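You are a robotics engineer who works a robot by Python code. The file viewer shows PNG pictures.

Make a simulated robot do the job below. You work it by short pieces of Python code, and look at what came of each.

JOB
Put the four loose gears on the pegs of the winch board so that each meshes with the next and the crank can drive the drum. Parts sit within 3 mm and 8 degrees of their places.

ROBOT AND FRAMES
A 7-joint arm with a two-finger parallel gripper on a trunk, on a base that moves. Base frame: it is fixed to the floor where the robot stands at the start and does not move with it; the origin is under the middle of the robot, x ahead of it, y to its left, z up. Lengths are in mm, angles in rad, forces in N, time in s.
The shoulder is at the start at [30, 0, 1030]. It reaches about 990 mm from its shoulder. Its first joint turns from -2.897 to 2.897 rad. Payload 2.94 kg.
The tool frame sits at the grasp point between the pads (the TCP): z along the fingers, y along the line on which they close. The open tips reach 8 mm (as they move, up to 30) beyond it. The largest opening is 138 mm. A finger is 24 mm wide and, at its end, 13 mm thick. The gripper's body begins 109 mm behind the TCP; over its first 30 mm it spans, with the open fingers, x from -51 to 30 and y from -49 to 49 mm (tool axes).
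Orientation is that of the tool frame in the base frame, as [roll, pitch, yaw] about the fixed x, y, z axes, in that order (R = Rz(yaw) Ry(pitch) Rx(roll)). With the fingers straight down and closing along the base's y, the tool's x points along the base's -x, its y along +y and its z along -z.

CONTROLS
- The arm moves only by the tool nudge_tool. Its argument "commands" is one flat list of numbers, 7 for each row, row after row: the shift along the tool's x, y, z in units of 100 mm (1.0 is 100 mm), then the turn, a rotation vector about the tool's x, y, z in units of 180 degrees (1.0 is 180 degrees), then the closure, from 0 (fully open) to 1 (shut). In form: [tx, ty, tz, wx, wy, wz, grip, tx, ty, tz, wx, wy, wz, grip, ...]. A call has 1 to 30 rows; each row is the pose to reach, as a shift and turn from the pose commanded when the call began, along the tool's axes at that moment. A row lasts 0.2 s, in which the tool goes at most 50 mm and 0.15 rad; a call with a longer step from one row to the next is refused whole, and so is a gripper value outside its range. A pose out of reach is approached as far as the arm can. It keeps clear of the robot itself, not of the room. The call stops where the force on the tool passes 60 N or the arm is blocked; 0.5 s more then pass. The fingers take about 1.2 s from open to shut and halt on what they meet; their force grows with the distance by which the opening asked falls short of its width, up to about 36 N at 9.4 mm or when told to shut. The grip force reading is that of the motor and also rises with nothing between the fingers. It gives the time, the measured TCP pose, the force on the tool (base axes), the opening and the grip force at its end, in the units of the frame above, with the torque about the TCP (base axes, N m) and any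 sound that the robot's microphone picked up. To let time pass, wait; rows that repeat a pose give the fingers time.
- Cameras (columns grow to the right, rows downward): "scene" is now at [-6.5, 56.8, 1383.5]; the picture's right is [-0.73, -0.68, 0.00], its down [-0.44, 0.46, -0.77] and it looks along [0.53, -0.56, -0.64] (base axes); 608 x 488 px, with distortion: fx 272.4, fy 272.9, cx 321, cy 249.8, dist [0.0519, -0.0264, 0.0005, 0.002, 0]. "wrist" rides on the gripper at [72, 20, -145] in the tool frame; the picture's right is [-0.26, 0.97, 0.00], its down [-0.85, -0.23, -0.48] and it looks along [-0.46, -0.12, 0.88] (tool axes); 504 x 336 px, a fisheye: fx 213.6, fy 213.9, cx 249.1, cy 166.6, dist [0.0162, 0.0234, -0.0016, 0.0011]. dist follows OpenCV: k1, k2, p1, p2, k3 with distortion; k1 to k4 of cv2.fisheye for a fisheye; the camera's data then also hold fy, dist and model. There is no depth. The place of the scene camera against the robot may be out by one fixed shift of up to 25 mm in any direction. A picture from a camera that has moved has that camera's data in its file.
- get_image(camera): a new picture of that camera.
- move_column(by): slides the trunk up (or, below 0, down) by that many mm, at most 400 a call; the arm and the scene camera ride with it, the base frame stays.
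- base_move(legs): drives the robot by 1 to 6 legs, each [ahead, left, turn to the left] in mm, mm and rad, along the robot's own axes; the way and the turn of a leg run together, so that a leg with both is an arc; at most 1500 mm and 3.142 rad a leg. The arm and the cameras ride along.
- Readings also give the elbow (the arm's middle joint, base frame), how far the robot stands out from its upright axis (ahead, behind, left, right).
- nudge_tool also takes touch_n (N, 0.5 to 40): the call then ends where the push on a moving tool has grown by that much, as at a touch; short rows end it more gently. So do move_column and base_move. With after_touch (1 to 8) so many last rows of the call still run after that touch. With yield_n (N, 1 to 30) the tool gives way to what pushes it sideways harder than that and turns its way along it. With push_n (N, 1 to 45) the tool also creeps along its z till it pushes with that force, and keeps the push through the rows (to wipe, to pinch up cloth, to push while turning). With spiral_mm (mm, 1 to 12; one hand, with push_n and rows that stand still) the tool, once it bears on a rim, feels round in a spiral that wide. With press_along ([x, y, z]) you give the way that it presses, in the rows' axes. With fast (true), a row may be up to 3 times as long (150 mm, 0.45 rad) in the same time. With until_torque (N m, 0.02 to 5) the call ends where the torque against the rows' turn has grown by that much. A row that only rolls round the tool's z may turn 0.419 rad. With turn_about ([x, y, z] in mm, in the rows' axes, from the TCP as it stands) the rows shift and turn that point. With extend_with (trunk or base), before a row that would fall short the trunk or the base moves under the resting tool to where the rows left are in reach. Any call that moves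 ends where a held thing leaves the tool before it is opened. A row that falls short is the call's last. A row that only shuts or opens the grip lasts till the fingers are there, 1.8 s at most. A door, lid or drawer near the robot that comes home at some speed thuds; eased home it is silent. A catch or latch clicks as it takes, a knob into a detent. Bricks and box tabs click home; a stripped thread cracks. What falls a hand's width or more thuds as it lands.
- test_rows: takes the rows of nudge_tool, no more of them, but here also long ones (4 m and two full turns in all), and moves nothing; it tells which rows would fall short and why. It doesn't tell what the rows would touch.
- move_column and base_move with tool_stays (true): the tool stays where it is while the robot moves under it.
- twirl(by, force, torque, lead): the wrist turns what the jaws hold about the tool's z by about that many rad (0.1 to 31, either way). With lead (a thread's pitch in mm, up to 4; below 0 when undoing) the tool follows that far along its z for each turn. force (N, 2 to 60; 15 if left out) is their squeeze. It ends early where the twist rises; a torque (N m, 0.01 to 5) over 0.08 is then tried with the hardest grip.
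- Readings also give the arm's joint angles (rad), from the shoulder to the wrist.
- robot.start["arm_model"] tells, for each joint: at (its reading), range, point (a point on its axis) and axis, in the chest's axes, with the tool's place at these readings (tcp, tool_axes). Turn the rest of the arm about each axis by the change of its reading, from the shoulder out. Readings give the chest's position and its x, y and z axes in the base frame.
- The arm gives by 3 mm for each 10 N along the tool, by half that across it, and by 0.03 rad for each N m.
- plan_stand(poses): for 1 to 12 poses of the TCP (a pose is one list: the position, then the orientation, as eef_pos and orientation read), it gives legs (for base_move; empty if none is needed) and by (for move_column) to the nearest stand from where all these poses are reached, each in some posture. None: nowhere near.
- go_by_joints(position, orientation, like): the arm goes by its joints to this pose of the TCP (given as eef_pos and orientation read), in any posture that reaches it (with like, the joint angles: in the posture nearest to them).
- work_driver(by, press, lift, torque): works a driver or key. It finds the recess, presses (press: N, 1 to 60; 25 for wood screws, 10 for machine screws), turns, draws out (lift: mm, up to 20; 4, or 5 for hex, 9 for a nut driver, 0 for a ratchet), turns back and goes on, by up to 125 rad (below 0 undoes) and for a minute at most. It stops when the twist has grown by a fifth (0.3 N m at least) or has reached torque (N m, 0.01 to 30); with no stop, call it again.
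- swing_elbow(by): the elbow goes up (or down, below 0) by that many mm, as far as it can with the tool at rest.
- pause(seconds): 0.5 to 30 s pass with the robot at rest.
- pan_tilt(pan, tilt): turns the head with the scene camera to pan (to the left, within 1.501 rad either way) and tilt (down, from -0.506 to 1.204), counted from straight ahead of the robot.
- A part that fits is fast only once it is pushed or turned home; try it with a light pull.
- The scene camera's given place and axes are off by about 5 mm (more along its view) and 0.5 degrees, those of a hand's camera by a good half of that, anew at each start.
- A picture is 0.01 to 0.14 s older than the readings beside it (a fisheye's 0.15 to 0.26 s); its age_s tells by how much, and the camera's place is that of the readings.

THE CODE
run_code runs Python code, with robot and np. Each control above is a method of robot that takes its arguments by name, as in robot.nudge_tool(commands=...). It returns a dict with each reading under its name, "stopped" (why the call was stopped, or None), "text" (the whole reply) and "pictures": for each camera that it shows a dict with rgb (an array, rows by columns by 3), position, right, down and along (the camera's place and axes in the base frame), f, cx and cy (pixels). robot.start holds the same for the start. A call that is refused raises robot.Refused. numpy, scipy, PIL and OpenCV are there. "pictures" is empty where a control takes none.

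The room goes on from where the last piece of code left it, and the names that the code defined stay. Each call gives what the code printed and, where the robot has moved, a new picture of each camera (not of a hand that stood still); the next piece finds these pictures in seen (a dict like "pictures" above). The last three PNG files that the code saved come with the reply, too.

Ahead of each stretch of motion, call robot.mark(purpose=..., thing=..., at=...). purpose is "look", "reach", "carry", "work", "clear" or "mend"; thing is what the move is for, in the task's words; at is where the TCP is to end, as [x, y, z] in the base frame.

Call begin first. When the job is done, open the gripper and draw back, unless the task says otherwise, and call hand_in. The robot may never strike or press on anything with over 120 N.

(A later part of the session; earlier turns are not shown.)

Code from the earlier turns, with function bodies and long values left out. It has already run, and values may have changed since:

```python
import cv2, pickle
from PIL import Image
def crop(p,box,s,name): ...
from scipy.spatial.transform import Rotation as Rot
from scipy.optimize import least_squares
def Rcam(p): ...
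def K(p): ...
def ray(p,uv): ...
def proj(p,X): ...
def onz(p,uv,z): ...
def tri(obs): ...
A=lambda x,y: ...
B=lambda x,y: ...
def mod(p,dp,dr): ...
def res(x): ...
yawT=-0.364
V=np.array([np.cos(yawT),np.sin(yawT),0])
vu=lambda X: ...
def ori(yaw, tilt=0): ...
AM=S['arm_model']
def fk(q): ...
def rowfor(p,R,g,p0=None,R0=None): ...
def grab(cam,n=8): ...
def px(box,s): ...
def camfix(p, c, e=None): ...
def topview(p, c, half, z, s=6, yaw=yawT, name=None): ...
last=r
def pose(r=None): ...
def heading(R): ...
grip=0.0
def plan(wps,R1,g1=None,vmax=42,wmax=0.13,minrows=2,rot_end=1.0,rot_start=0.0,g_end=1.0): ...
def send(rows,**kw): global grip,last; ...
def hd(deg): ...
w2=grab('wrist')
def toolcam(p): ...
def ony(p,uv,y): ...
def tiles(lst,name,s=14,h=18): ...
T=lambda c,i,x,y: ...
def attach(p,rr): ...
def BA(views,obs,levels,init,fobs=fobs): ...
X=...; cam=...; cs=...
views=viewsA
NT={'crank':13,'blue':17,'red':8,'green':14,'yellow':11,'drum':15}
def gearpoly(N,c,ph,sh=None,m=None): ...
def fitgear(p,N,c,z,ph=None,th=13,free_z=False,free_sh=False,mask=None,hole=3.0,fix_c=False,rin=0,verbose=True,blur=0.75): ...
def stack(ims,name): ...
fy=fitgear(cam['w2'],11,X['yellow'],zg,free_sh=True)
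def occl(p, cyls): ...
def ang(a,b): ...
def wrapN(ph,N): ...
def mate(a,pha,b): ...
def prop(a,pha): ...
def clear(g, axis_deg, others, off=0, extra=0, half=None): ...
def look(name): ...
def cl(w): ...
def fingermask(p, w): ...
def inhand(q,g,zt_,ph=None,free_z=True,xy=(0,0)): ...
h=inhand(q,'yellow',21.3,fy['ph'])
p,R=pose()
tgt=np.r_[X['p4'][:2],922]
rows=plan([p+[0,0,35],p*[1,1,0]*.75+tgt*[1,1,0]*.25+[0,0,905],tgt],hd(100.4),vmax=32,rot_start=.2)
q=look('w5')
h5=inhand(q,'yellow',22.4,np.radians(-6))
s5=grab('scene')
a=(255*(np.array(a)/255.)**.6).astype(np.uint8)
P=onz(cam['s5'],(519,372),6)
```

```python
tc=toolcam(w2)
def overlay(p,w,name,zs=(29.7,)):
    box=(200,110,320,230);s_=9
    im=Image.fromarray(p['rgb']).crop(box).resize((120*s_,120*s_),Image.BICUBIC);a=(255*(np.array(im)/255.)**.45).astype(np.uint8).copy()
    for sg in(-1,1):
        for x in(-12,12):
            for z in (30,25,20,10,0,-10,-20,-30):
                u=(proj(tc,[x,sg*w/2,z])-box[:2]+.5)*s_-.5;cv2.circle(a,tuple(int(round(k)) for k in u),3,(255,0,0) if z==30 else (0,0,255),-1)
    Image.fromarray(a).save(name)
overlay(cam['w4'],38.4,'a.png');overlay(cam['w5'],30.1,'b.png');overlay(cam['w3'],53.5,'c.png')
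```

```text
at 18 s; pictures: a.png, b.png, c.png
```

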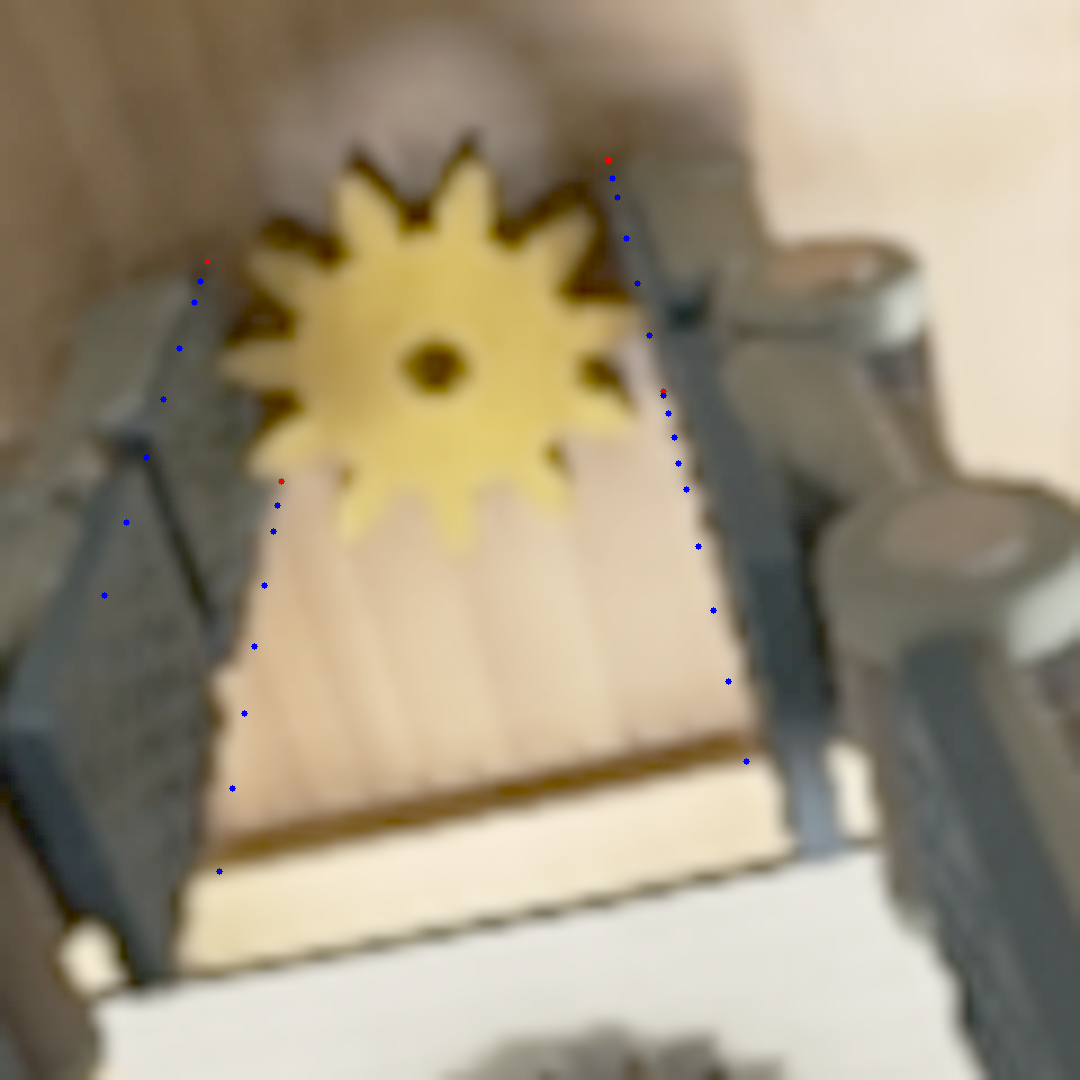

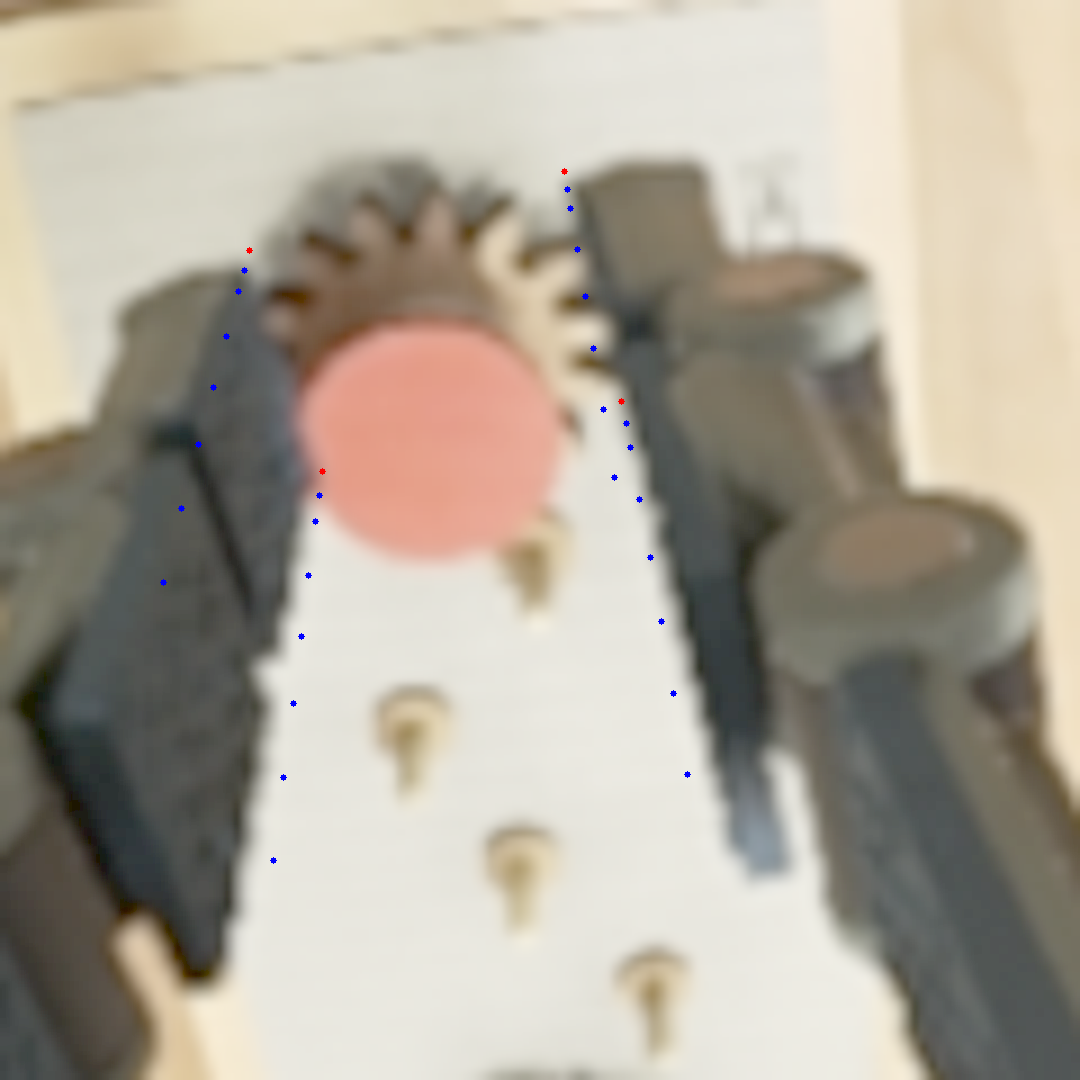

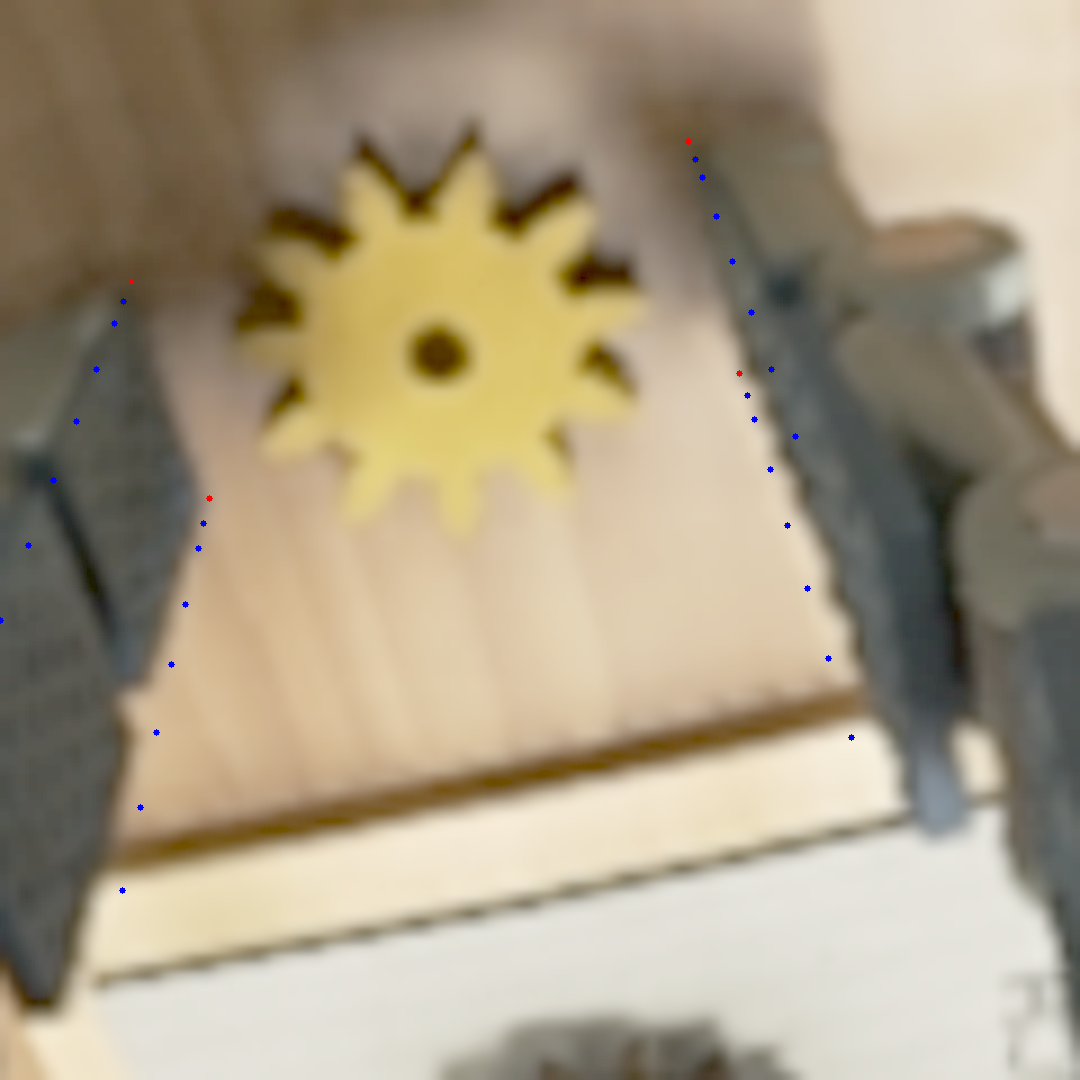

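```python
Pf=np.array([111.5,-1317.,30])
for hdg in (-90,-45,0,45,90):
    print(hdg,robot.plan_stand(poses=[list(Pf+[0,0,dz])+list(hd(hdg).as_euler('xyz')) for dz in(0,120)])['text'].replace('\n',' '))
lo_,hi_=np.array(AM['range']).T
def ik(p,R,q0,w=0.02):
    def rs(q):
        t,Rf,_=fk(q);return np.r_[(t-p)/10,Rot.from_matrix(Rf.T@R.as_matrix()).as_rotvec()*30,w*(q-q0)]
    f=least_squares(rs,np.clip(q0,lo_+1e-3,hi_-1e-3),bounds=(lo_,hi_));return f.x,np.linalg.norm(f.fun[:6])
for d in (300,350,400,450,500):
  for az in (0,-.5,-1.0):
    p=np.array([30+d*np.cos(az),d*np.sin(az),28-779.])
    qq,e=ik(p,ori(az),np.array([-az,1.9,0,.8,0,.4,0]));print(d,az,qq.round(2),round(e,2),fk(qq)[2][3].round())
print(fk([0,0,0,0,0,0,0]))
```

```text
-90 legs: [[-75.0, -675.0, 0.0]] by: -200.0
-45 legs: [[75.0, -600.0, 0.0]] by: -200.0
0 legs: [[75.0, -600.0, 0.0]] by: -200.0
45 legs: [[-75.0, -675.0, 0.0]] by: -200.0
90 legs: [[-75.0, -675.0, 0.0]] by: -200.0
300 0 [-0.    1.84  0.    1.5   0.   -0.2  -0.  ] 0.0 [ 368.   -0. -129.]
300 -0.5 [ 0.5   1.84  0.    1.5   0.   -0.2  -0.  ] 0.0 [ 326. -162. -129.]
300 -1.0 [ 1.    1.84  0.    1.5   0.   -0.2  -0.  ] 0.0 [ 212. -284. -129.]
350 0 [-0.    1.84  0.    1.37 -0.   -0.06 -0.  ] 0.0 [ 368.   -0. -128.]
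350 -0.5 [ 0.5   1.84  0.    1.37 -0.   -0.06 -0.  ] 0.0 [ 327. -162. -128.]
350 -1.0 [ 1.    1.84  0.    1.37 -0.   -0.06 -0.  ] 0.0 [ 213. -285. -128.]
400 0 [-0.    1.85  0.    1.2  -0.    0.08 -0.  ] 0.0 [ 366.   -0. -133.]
400 -0.5 [ 0.5   1.85  0.    1.2  -0.    0.08 -0.  ] 0.0 [ 325. -161. -133.]
400 -1.0 [ 1.    1.85  0.    1.2  -0.    0.08 -0.  ] 0.0 [ 212. -283. -133.]
450 0 [-0.    1.9   0.    0.99 -0.    0.25 -0.  ] 0.0 [ 360.   -0. -149.]
450 -0.5 [ 0.5   1.9   0.    0.99 -0.    0.25 -0.  ] 0.0 [ 319. -158. -149.]
450 -1.0 [ 1.    1.9   0.    0.99 -0.    0.25 -0.  ] 0.0 [ 208. -277. -149.]
500 0 [-0.    2.    0.    0.68  0.    0.46 -0.  ] 0.0 [ 343.   -0. -181.]
500 -0.5 [ 0.5   2.    0.    0.68  0.    0.46 -0.  ] 0.0 [ 305. -150. -181.]
500 -1.0 [ 1.    2.    0.    0.68  0.    0.46 -0.  ] 0.0 [ 199. -263. -181.]
(array([ 3.00544419e+01, -9.23675228e-02,  9.81915875e+02]), array([[ 1.00000002e+00,  1.70430713e-05,  4.11802224e-05],
       [-1.70192130e-05,  1.00000000e+00, -9.36993217e-05],
       [-4.11818170e-05,  9.36986181e-05,  1.00000002e+00]]), [array([  30.,    0., -140.]), array([ 3.00000000e+01,  0.00000000e+00, -2.84217094e-14]), array([ 3.00554606e+01, -2.37530549e-02,  1.08013408e+02]), array([ 6.43071120e+01, -9.82392733e-02,  3.59969275e+02]), array([ 3.01053632e+01, -7.19238211e-02,  4.71953826e+02]), array([ 3.00874039e+01, -8.96722757e-02,  7.09915860e+02]), array([ 3.01057232e+01, -9.36412742e-02,  7.79915857e+02])])
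at 18 s; pictures: scene, wrist
```

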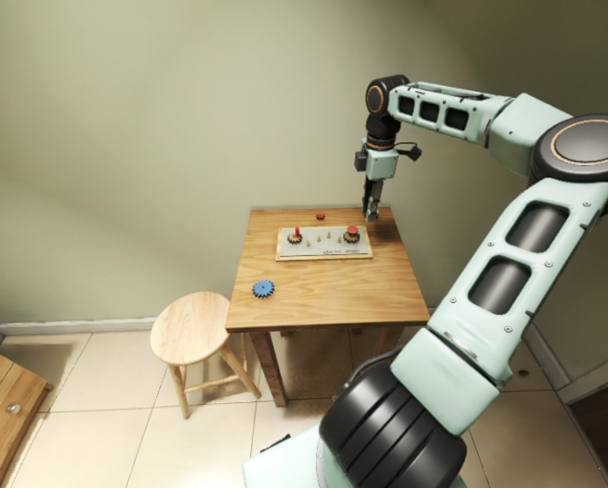

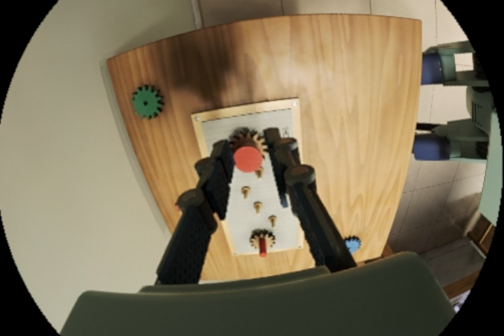

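```python
for uv in((522.5,337.5),(540,366),(555,391),(570,417)):print(vu(onz(cam['s5'],uv,0)))
for uv in((150,328),(50,333),(435,317)):print(vu(onz(cam['s5'],uv,0)))
q0=np.array(last['joint angles']);ch=np.array(last['chest position'])
for az,d,z in[(-.9,350,1000),(-.9,400,1000),(-.7,400,1050),(-.6,420,1000),(-1.0,400,1100),(-1.0,400,950)]:
    p=np.array([30+d*np.cos(az),d*np.sin(az),z-ch[2]])
    for dh in(0,.8):
        q1,e=ik(p,ori(az+dh),np.array([-az,.5,0,1.5,0,1.2,0]))
        P=np.array([fk(q0+(q1-q0)*t)[0] for t in np.linspace(0,1,21)]);tilt=max(np.arccos(-fk(q0+(q1-q0)*t)[1][2,2]) for t in np.linspace(0,1,21))
        L=P[-1]-P[0];tt=np.clip((P-P[0])@L/(L@L),0,1);dev=np.linalg.norm(P-P[0]-tt[:,None]*L,axis=1).max()
        print(az,d,z,dh,q1.round(2),'dev',dev.round(),'tilt',tilt.round(2),'vmax',((P+ch)@V).max().round())
```

```text
[  746. -1310.     0.]
[  599. -1312.     0.]
[  487. -1312.     0.]
[  382. -1311.     0.]
[886. 659.   0.]
[ 884. 1174.    0.]
[ 880. -900.    0.]
code25:9: RuntimeWarning: invalid value encountered in arccos
  P=np.array([fk(q0+(q1-q0)*t)[0] for t in np.linspace(0,1,21)]);tilt=max(np.arccos(-fk(q0+(q1-q0)*t)[1][2,2]) for t in np.linspace(0,1,21))
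-0.9 350 1000 0 [ 0.9  -0.04  0.    2.05  0.    1.13  0.  ] dev 197.0 tilt 0.44 vmax 695.0
-0.9 350 1000 0.8 [ 0.88 -0.04 -0.02  2.05 -0.    1.13 -0.8 ] dev 195.0 tilt 0.44 vmax 695.0
-0.9 400 1000 0 [0.9  0.09 0.   1.9  0.   1.15 0.  ] dev 214.0 tilt 0.47 vmax 695.0
-0.9 400 1000 0.8 [ 0.94  0.09  0.04  1.9  -0.    1.15 -0.8 ] dev 218.0 tilt 0.48 vmax 695.0
-0.7 400 1050 0 [0.7  0.06 0.   1.8  0.   1.29 0.  ] dev 181.0 tilt 0.46 vmax 695.0
-0.7 400 1050 0.8 [ 0.72  0.06  0.02  1.8  -0.    1.29 -0.8 ] dev 183.0 tilt 0.46 vmax 695.0
-0.6 420 1000 0 [0.6  0.14 0.   1.84 0.   1.16 0.  ] dev 225.0 tilt 0.48 vmax 695.0
-0.6 420 1000 0.8 [ 0.66  0.14  0.06  1.84 -0.01  1.16 -0.79] dev 231.0 tilt 0.5 vmax 695.0
-1.0 400 1100 0 [1.   0.04 0.   1.67 0.   1.43 0.  ] dev 151.0 tilt 0.44 vmax 695.0
-1.0 400 1100 0.8 [ 1.02  0.04  0.02  1.67 -0.    1.43 -0.8 ] dev 153.0 tilt 0.45 vmax 695.0
-1.0 400 950 0 [1.   0.14 0.   1.99 0.   1.01 0.  ] dev 255.0 tilt 0.49 vmax 695.0
-1.0 400 950 0.8 [ 1.06  0.15  0.07  1.99 -0.01  1.01 -0.79] dev 262.0 tilt 0.51 vmax 695.0
at 18 s; pictures: none, as the robot has not moved
```

```python
az,d=-.9,380
p=np.array([30+d*np.cos(az),d*np.sin(az),1060-ch[2]]);Rg=ori(az+.4)
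q1,e=ik(p,Rg,np.array([-az,.3,0,1.7,0,1.2,-.4]));print(q1.round(2))
robot.mark(purpose="mend",thing="yellow gear",at=[float(a) for a in p+ch])
try:
    last=robot.go_by_joints(position=[float(a) for a in p+ch],orientation=[float(a) for a in Rg.as_euler('xyz')],like=[float(a) for a in q1]);print(last['text'])
except robot.Refused as ex: print('refused',ex)
```

```text
[ 0.9  -0.    0.    1.83  0.    1.31 -0.4 ]
time: 23.5
eef_pos: [280.1, -629.3, 1059.6]
orientation: [-3.14, -0.001, 2.644]
ft_force: [-0.4, 0.2, 0.8]
ft_torque: [-0.02, 0.01, 0.0]
gripper_width: 30.1
finger_force: 0.1
joint angles: [0.6, -0.005, -0.29, 1.838, -0.003, 1.309, -0.396]
elbow: [64.3, -357.0, 1392.0]
trunk travel left (down, up): [-250.0, 204.0]
robot x, y, heading: [14.2, -329.7, -0.004]
stands out: [320.0, 283.0, 283.0, 351.0]
chest position: [14.0, -331.7, 1028.7]
chest axes: [[1.0, -0.0047, -0.0001], [0.0047, 1.0, 0.0], [0.0001, 0.0, 1.0]]
head pan, tilt: [-0.4, 0.798]
at 24 s; pictures: scene, wrist
```

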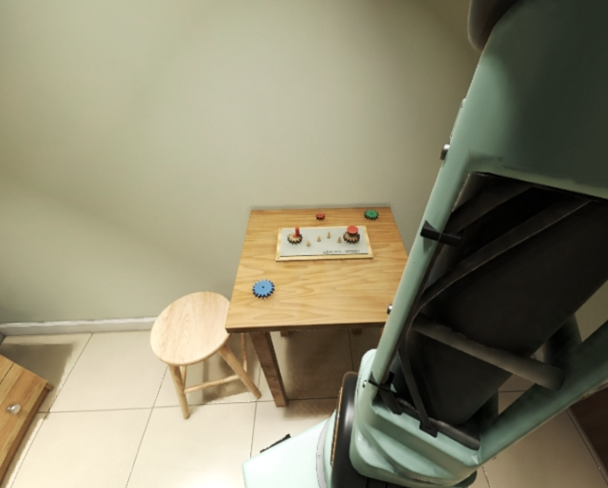

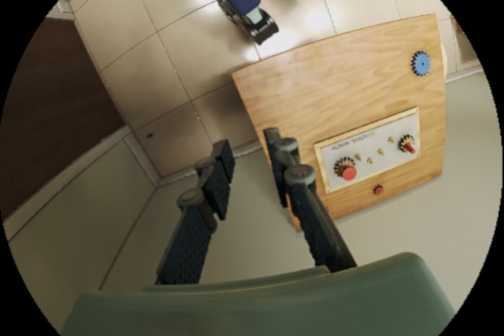

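```python
q=look('w6');print(onz(q,(150,135),8));crop(q,(120,105,180,165),12,'a.png')
robot.mark(purpose="mend",thing="yellow gear",at=[191.,-1255.,1060.])
last=robot.base_move(legs=[[-100,-270,0],[15,-355,0]]);print(last['text'])
```

```text
[  105.80684589 -1331.77353351     8.        ]
time: 29.8
eef_pos: [189.7, -1252.0, 1060.2]
orientation: [-3.141, -0.002, 2.643]
ft_force: [0.1, 0.4, 1.0]
ft_torque: [0.0, 0.0, 0.02]
gripper_width: 30.1
finger_force: 0.0
joint angles: [0.6, -0.005, -0.29, 1.838, -0.003, 1.309, -0.396]
elbow: [-25.4, -984.7, 1388.0]
trunk travel left (down, up): [-250.0, 204.0]
robot x, y, heading: [-71.4, -954.3, -0.006]
stands out: [320.0, 283.0, 283.0, 351.0]
chest position: [-75.2, -954.8, 1028.7]
chest axes: [[1.0, -0.0068, -0.0001], [0.0068, 1.0, -0.0001], [0.0001, 0.0001, 1.0]]
head pan, tilt: [-0.4, 0.798]
at 30 s; pictures: scene, wrist, a.png
```

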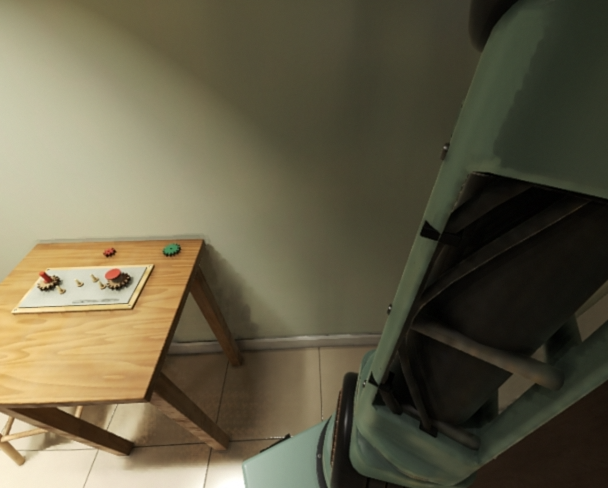

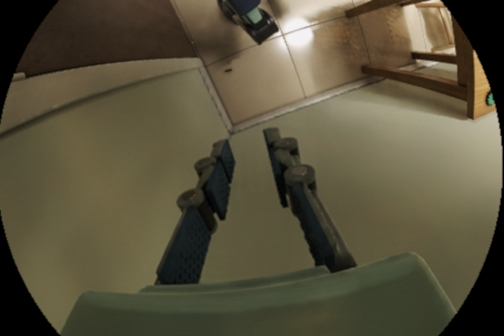

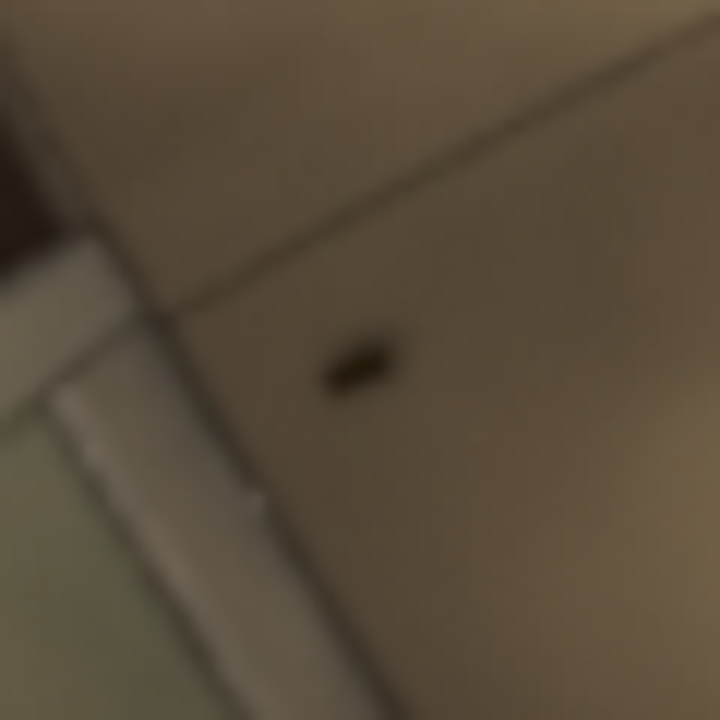

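```python
q=look('w7')
def cropg(p,box,s,name,g=.6):
    im=Image.fromarray(p['rgb']).crop(box);im=im.resize((im.width*s,im.height*s),Image.BICUBIC)
    Image.fromarray((255*(np.array(im)/255.)**g).astype(np.uint8)).save(name)
cropg(q,(199,40,259,100),14,'a.png')
Xy,e=tri([(cam['w7'],(228.5,70.5)),(cam['w6'],(149.4,135.2)),(cam['s5'],(523,372.4))]);print(Xy,vu(Xy),e)
for uv in((205,67),(220,100),(232,131)):print(vu(onz(q,uv,0)))
```

```text
[  104.06242544 -1328.8059348     14.33949333] [  570. -1205.    14.] [array([-0.2, -0.1]), array([ 0.3, -0.3]), array([ 0.1, -0.6])]
[  499. -1314.     0.]
[  704. -1317.     0.]
[  902. -1331.     0.]
at 30 s; pictures: a.png
```

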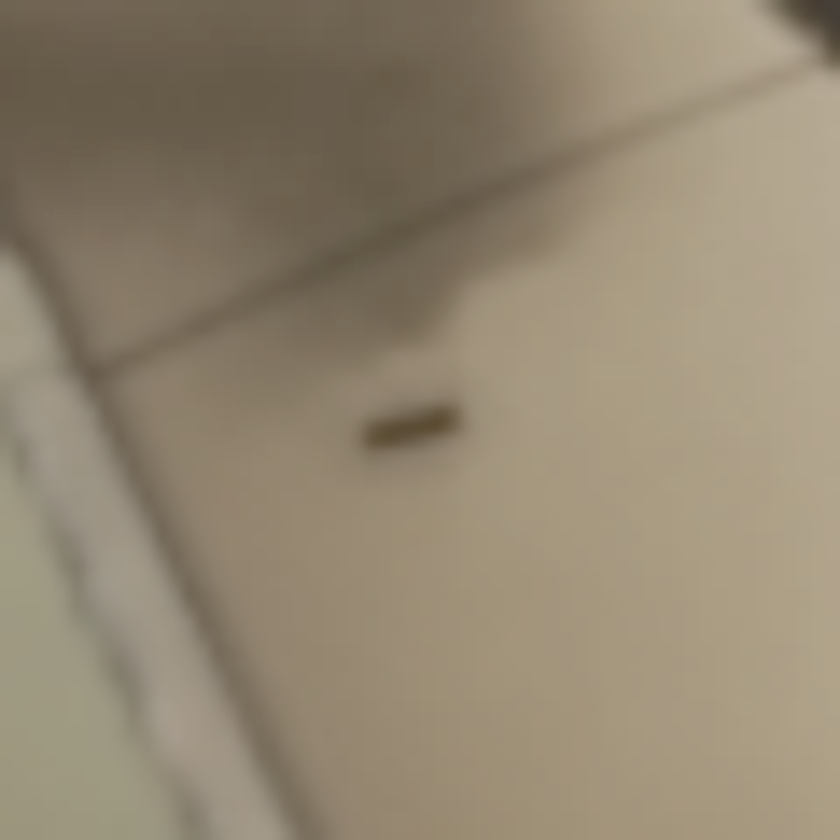

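```python
e1=onz(q,px((199,40),14)(362,440),19);e2=onz(q,px((199,40),14)(460,414),19);dd=e2-e1
axg=np.degrees(np.arctan2(dd[1],dd[0])-yawT);print('gear plane',axg,np.linalg.norm(dd))
robot.mark(purpose="mend",thing="yellow gear",at=[115.,-1325.,170.])
last=robot.move_column(by=-240);print(last['text'])
tgt=np.r_[Xy[:2],170]+20*V*[1,1,0]
rows=plan([[150,-1295,500],tgt],hd(axg-180),cl(72),vmax=46)
print(len(rows)//7,robot.test_rows(commands=rows)['text'])
```

```text
gear plane 81.02790420463668 38.85506294586998
time: 33.2
eef_pos: [190.0, -1251.9, 820.4]
orientation: [-3.141, 0.0, 2.643]
ft_force: [0.4, 0.7, 0.0]
ft_torque: [0.0, 0.03, -0.04]
gripper_width: 30.1
finger_force: 0.0
joint angles: [0.62, -0.005, -0.271, 1.834, -0.003, 1.312, -0.396]
elbow: [-23.2, -980.1, 1150.3]
trunk travel left (down, up): [-10.0, 444.0]
robot x, y, heading: [-71.4, -954.5, -0.006]
stands out: [320.0, 283.0, 283.0, 351.0]
chest position: [-75.7, -954.4, 788.8]
chest axes: [[1.0, -0.0069, 0.0], [0.0069, 1.0, 0.0], [0.0, 0.0, 1.0]]
head pan, tilt: [-0.4, 0.798]
19 every row is in reach
at 33 s; pictures: scene, wrist
```

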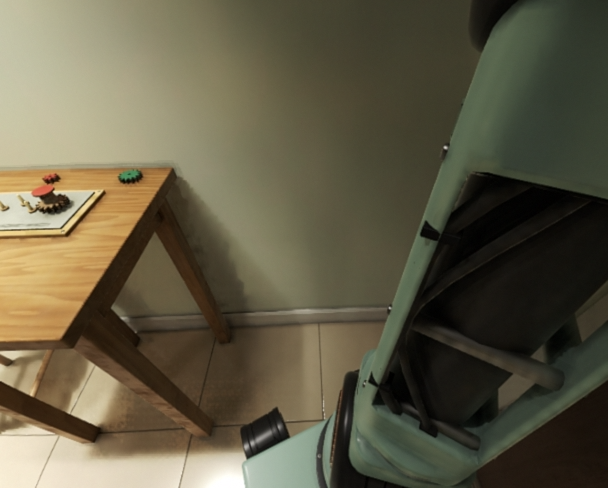

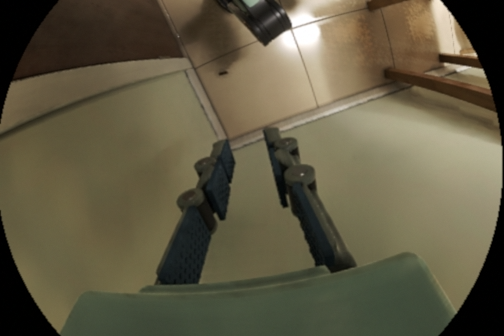

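```python
rows=plan([[145,-1290,480]],hd(-60),cl(55),vmax=46)
send(rows);print(last['joint angles'],last['elbow'],vu(np.array(last['elbow'])))
```

```text
{'time': 35.7, 'eef_pos': [143.7, -1292.0, 477.8], 'orientation': [-3.139, -0.001, 1.733], 'ft_force': [-1.1, -0.1, -0.4], 'ft_torque': [0.0, -0.01, -0.02], 'gripper_width': 54.5, 'finger_force': 0.1, 'stopped': None} heading -59.85
["joints allow a turn about the tool's z of: [3.665, -4.363]"]
[0.822, 0.62, -0.26, 2.187, 0.41, 0.382, -0.017] [108.6, -1137.3, 1065.2] [  506. -1024.  1065.]
at 36 s; pictures: scene, wrist
```

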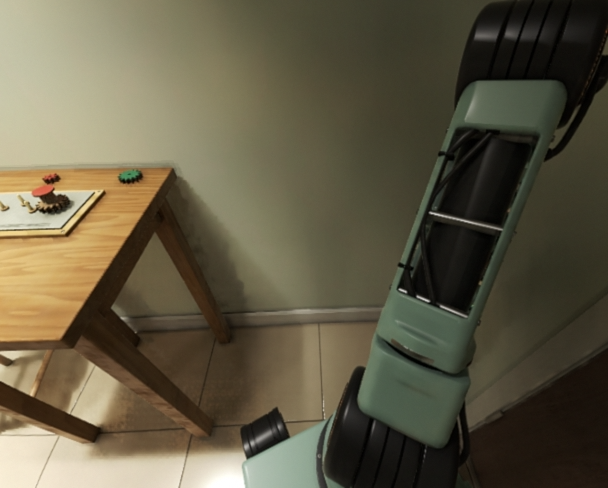

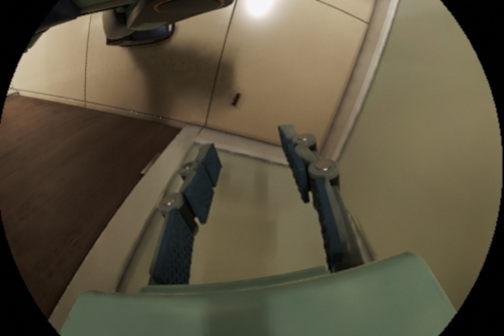

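```python
q=look('w8');uvg=proj(q,Xy);print(uvg)
Xy2=onz(q,(236.3,99.5),19);print(Xy2)
ax=np.radians(axg-90)+yawT;Ax=np.array([np.cos(ax),np.sin(ax),0])
tgt=np.r_[Xy2[:2],135]+22*Ax
rows=plan([tgt],hd(axg-180),cl(72),vmax=44)
print(len(rows)//7,robot.test_rows(commands=rows)['text'])
send(rows);print(last['joint angles'],last['elbow'],vu(np.array(last['elbow'])))
q=look('w9');cropg(q,(170,80,330,200),7,'a.png')
```

```text
[236.93326429  98.4722685 ]
[  102.451222   -1330.76461858    19.        ]
11 every row is in reach
{'time': 38.6, 'eef_pos': [122.0, -1340.4, 135.4], 'orientation': [-3.14, -0.003, 1.044], 'ft_force': [0.2, -0.4, -0.3], 'ft_torque': [0.02, 0.0, 0.0], 'gripper_width': 72.1, 'finger_force': 0.1, 'stopped': None} heading -99.33
["joints allow a turn about the tool's z of: [3.142, -5.061]"]
[1.091, 1.576, -0.07, 1.494, 0.771, 0.101, 0.23] [115.8, -1275.7, 752.0] [  562. -1151.   752.]
at 39 s; pictures: scene, wrist, a.png
```

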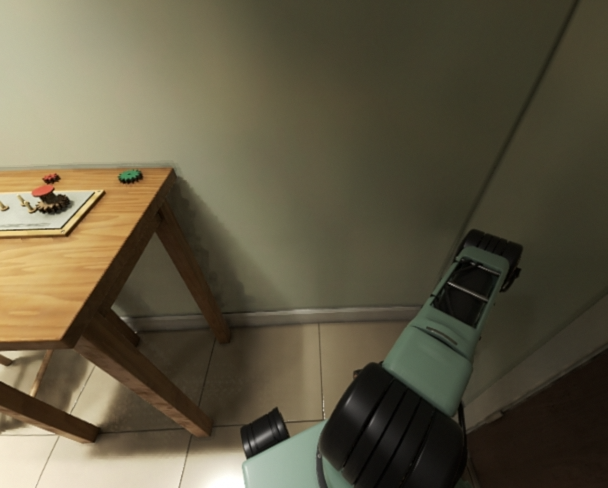

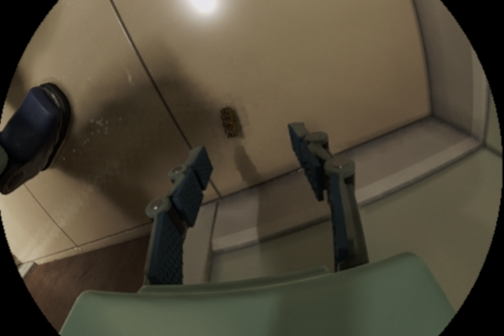

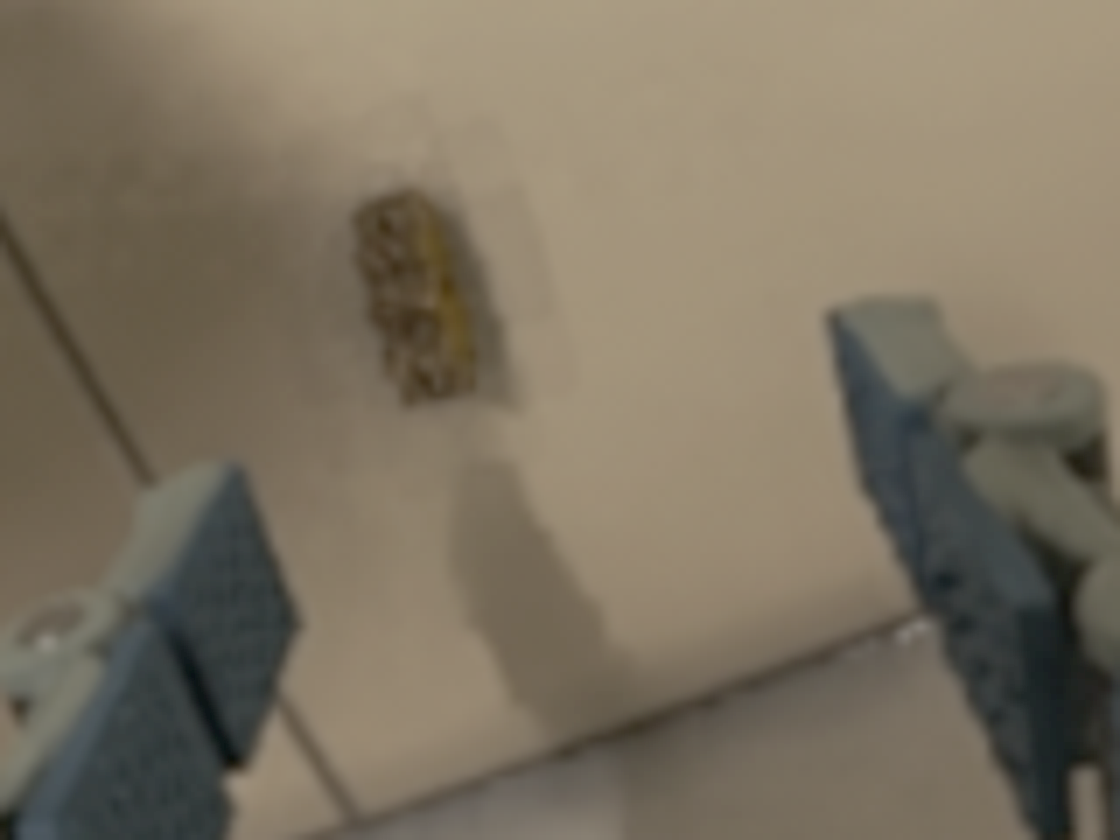

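```python
a9=px((170,80),7)
Xy3=onz(q,a9(415,300),19);print(Xy3,vu(Xy3))
print(tri([(cam['w9'],a9(415,300)),(cam['w8'],(236.3,99.5)),(cam['w6'],(149.4,135.2)),(cam['s5'],(523,372.4))]))
print('skirting',vu(onz(q,a9(910,625),0)),vu(onz(q,a9(360,815),0)))
t1=np.r_[Xy3[:2],50]+22*Ax;t2=t1+27*Ax
rows=plan([t1],hd(axg-180),vmax=22)
p0,R0=pose()
for k in (.2,.4,.6,.8,1.):rows+=[float(a) for a in rowfor(t1+(t2-t1)*k,hd(axg-180),grip,p0,R0)]
print(robot.test_rows(commands=rows)['text'])
robot.mark(purpose="mend",thing="yellow gear",at=[float(a) for a in t2])
send(rows);print(last['joint angles'])
q=look('w10');cropg(q,(170,80,330,200),7,'a.png')
```

```text
[  100.74371017 -1326.68875403    19.        ] [  566. -1204.    19.]
(array([  102.19790285, -1329.02207798,    15.35958649]), [array([ 2.5, -0.4]), array([-0. , -0.8]), array([-0. , -0.4]), array([ 0.6, -0.3])])
skirting [  627. -1314.     0.] [  497. -1311.     0.]
every row is in reach
{'time': 41.3, 'eef_pos': [143.4, -1350.4, 51.4], 'orientation': [3.135, 0.003, 1.051], 'ft_force': [0.4, 1.0, -0.4], 'ft_torque': [-0.02, -0.02, 0.0], 'gripper_width': 72.1, 'finger_force': 0.2, 'stopped': None} heading -98.93
["joints allow a turn about the tool's z of: [2.793, -4.712]"]
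[0.984, 1.85, -0.176, 1.117, 0.799, 0.234, 0.361]
at 41 s; pictures: scene, wrist, a.png
```

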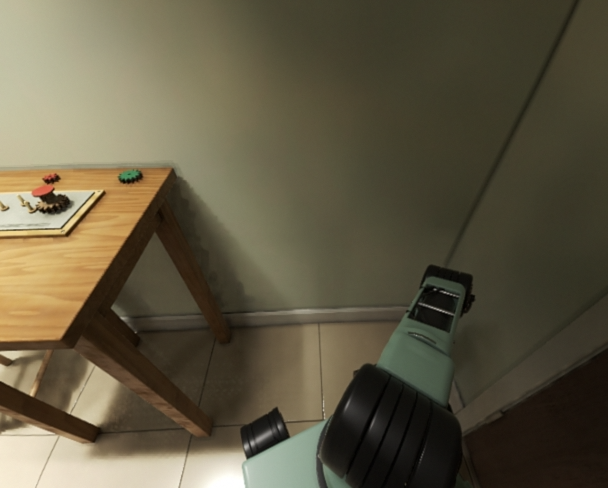

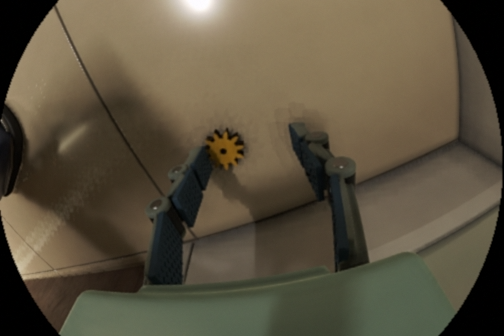

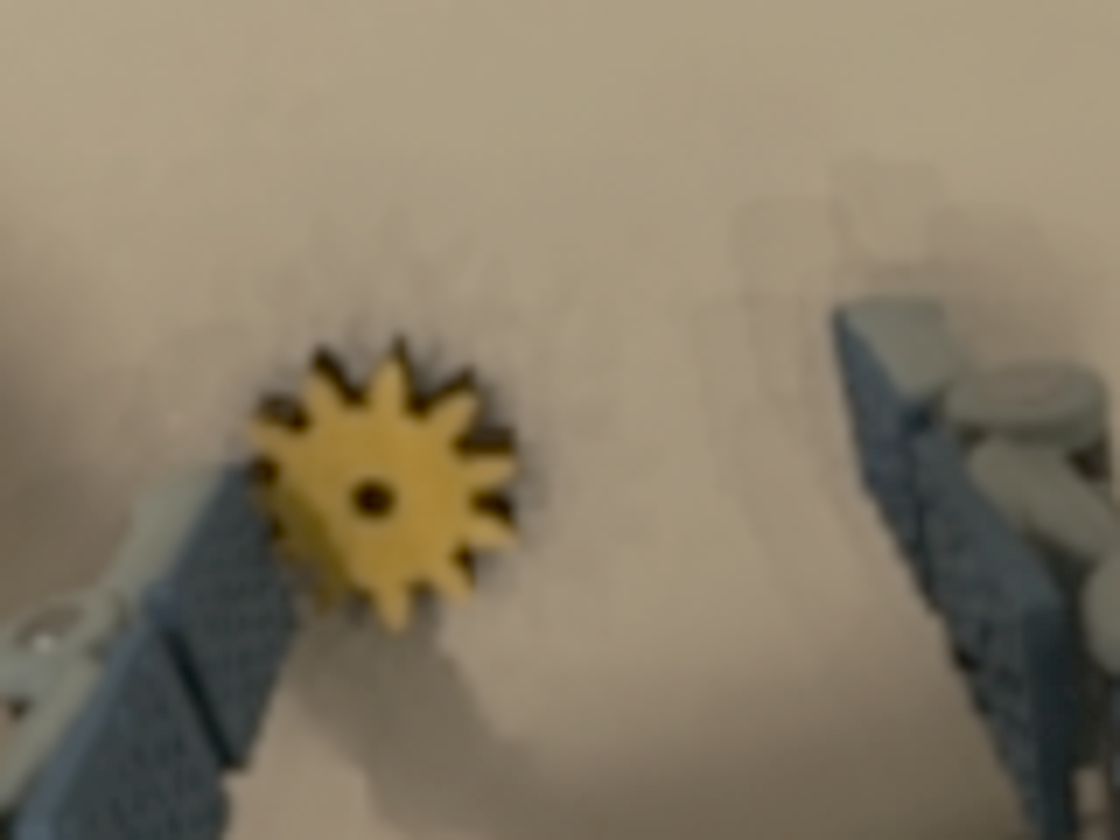

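```python
c=onz(q,a9(372,498),12);mk=fingermask(q,72)
f1=fitgear(q,11,c,12,th=12,mask=mk);f2=fitgear(q,11,c,12,th=12,mask=mk,free_z=True,ph=f1['ph'])
stack([f1['vis']],'a.png');P,R=pose();print(R.inv().apply(f1['c']-P),R.inv().apply(f2['c']-P),q['fk'],q['rep']-q['position'])
print(robot.pause.__doc__)
```

```text
N 11 c [  120.5  -1340.78] z 12 phase -9.02 rms 9.4
N 11 c [  119.38 -1341.45] z 9.09 phase -8.99 rms 9.2
[ -2.90873511 -24.9088369   39.24554225] [ -4.03090322 -25.5714389   42.15059911] [  142.5990158  -1350.11428782    50.91208439] [-0.34862109  0.04238213  8.78999628]
None
at 41 s; pictures: a.png
```

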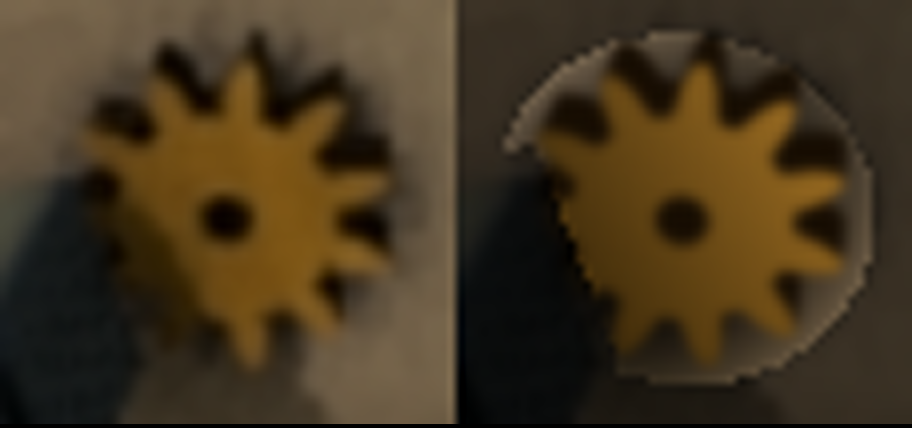

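```python
cg=(f1['c']+f2['c'])/2
robot.mark(purpose="mend",thing="yellow gear",at=[float(cg[0]),float(cg[1]),30.])
send(plan([np.r_[cg[:2],46]],hd(-99),cl(52),vmax=14))
q=look('w11');P,R=pose()
f3=fitgear(q,11,cg,cg[2],th=12,mask=fingermask(q,52),ph=f1['ph']);t=R.inv().apply(f3['c']-P);print(t)
if np.hypot(*t[:2])<3:
    rows=[]
    for k in range(1,13):rows+=[float(t[0]/100*min(1,k/2)),float(t[1]/100*min(1,k/2)),.02*k,0,0,0,grip]
    send(rows,touch_n=2.5);print(last['joint angles'])
    q=look('w12');cropg(q,(170,80,330,200),7,'a.png');P,R=pose();print(q['fk'])
    f4=fitgear(q,11,cg,cg[2],th=12,mask=fingermask(q,52),ph=f1['ph'],free_z=True);print(R.inv().apply(f4['c']-P))
```

```text
{'time': 42.1, 'eef_pos': [120.2, -1342.7, 47.3], 'orientation': [-3.139, 0.005, 1.055], 'ft_force': [-0.3, 0.6, 0.3], 'ft_torque': [0.02, -0.01, 0.0], 'gripper_width': 51.7, 'finger_force': 0.1, 'stopped': None} heading -98.7
["joints allow a turn about the tool's z of: [2.967, -4.887]"]
N 11 c [  115.6  -1340.34] z 10.55 phase -8.76 rms 5.9
[-3.64560192e-02 -5.07185448e+00  3.67669060e+01]
at 42 s; pictures: scene, wrist
```

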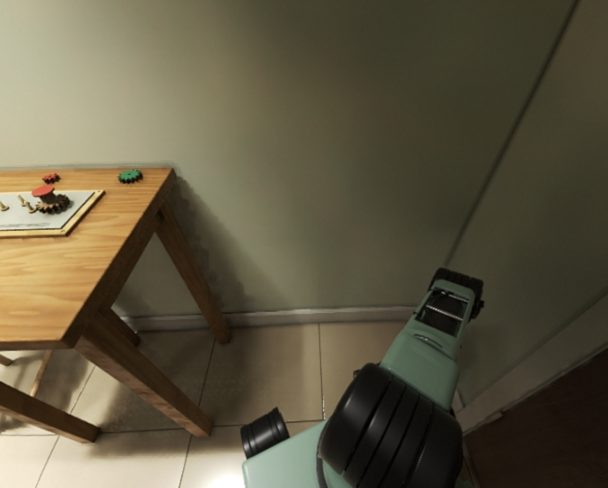

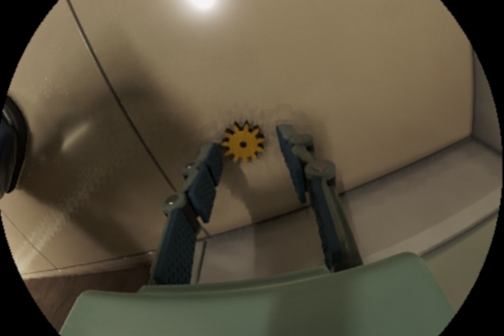

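```python
q2=look('w11b');P,R=pose()
f3=fitgear(q2,11,f3['c'],cg[2],th=12,mask=fingermask(q2,52),ph=f1['ph'],free_z=True);t=R.inv().apply(f3['c']-P);print(t,q2['fk'],q2['rep']-views['w11b']['position'])
Image.fromarray((255*(np.vstack([topview(cam[v],cg,(130,60),0,4) for v in('w10','w11b')])/255.)**.6).astype(np.uint8)).save('a.png')
cropg(q2,(170,80,330,200),7,'b.png')
```

```text
N 11 c [  115.1  -1340.75] z 8.92 phase -8.76 rms 6.5
[-0.62451418 -5.30251913 38.39945024] [  122.2873104  -1342.71005708    46.53467268] [ 0.80561634 -2.01253817  0.01415069]
at 42 s; pictures: a.png, b.png
```

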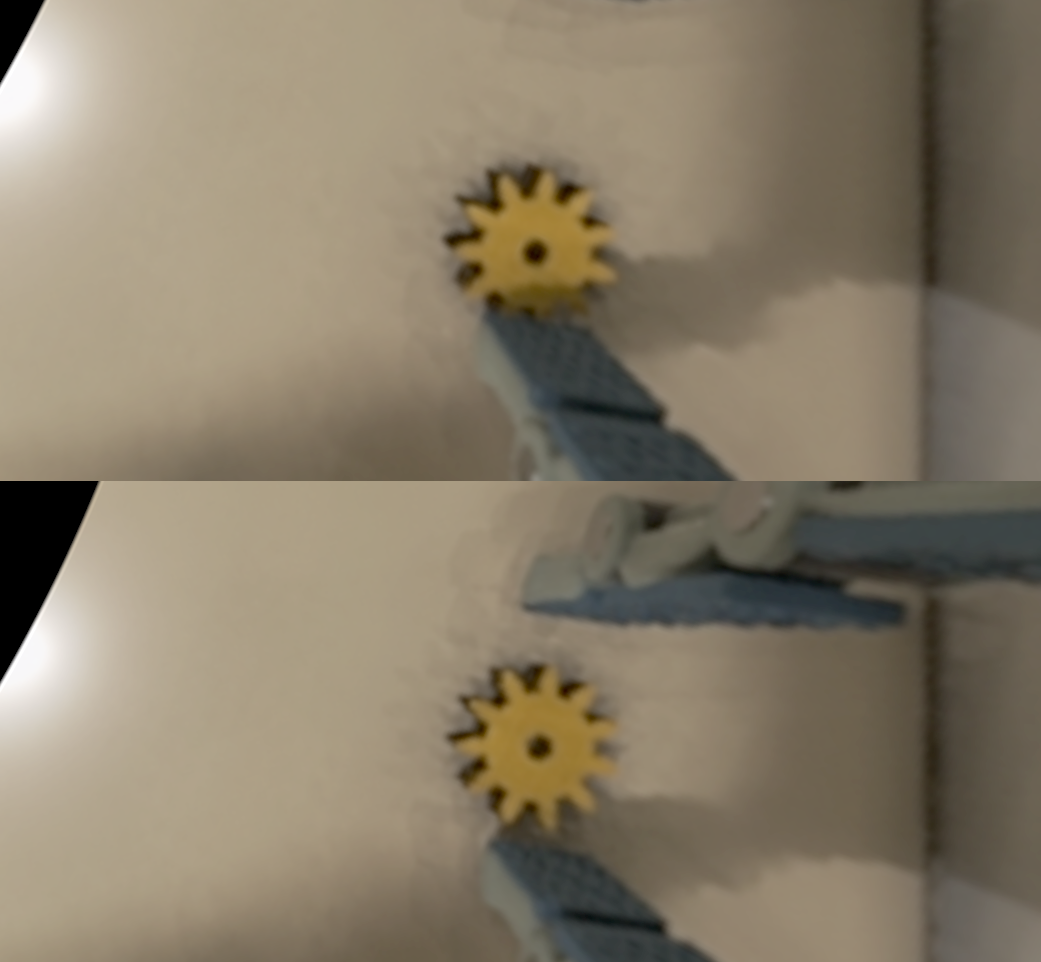

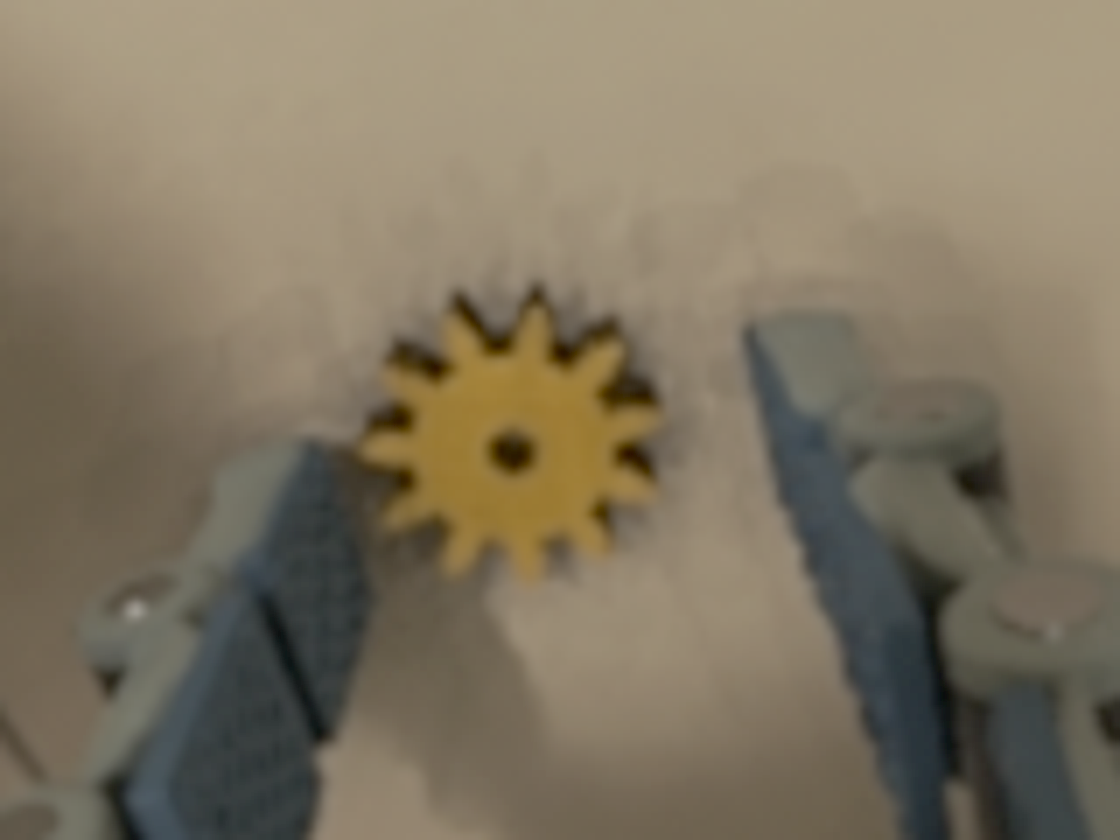

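```python
rows=[]
for k,z in enumerate([1,3,6,9,12,14,16,18,20,22,24]):rows+=[float(-.3/100),float(-5.0/100*min(1,(k+1)/2)),z/100,0,0,0,grip]
send(rows,touch_n=2.5);print(last['joint angles'])
q=look('w12');cropg(q,(170,80,330,200),7,'a.png');P,R=pose();print(q['fk'],q['rep']-views['w12']['position'])
f4=fitgear(q,11,f3['c'],cg[2],th=12,mask=fingermask(q,52),ph=f1['ph'],free_z=True);print(R.inv().apply(f4['c']-P))
```

```text
{'time': 44.4, 'eef_pos': [115.9, -1339.9, 30.0], 'orientation': [-3.138, 0.006, 1.053], 'ft_force': [-0.2, 0.8, -0.5], 'ft_torque': [-0.01, 0.01, -0.02], 'gripper_width': 51.7, 'finger_force': 0.0, 'stopped': "stopped in row 9: the force on the tool changed by as much as was asked; the commanded pose now lies on the row's line, as far along as the tool got"} heading -98.81
["joints allow a turn about the tool's z of: [2.967, -4.712]", "stopped in row 9: the force on the tool changed by as much as was asked; the commanded pose now lies on the row's line, as far along as the tool got"]
[1.044, 1.901, -0.152, 1.098, 0.784, 0.195, 0.314]
[  115.00737117 -1340.02259537    29.72055341] [-2.49812579 -1.05899803 -0.69260522]
N 11 c [  107.25 -1350.03] z -8.61 phase -11.92 rms 18.6
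[-12.84756396  -2.36230207  38.69735232]
at 44 s; pictures: scene, wrist, a.png
```

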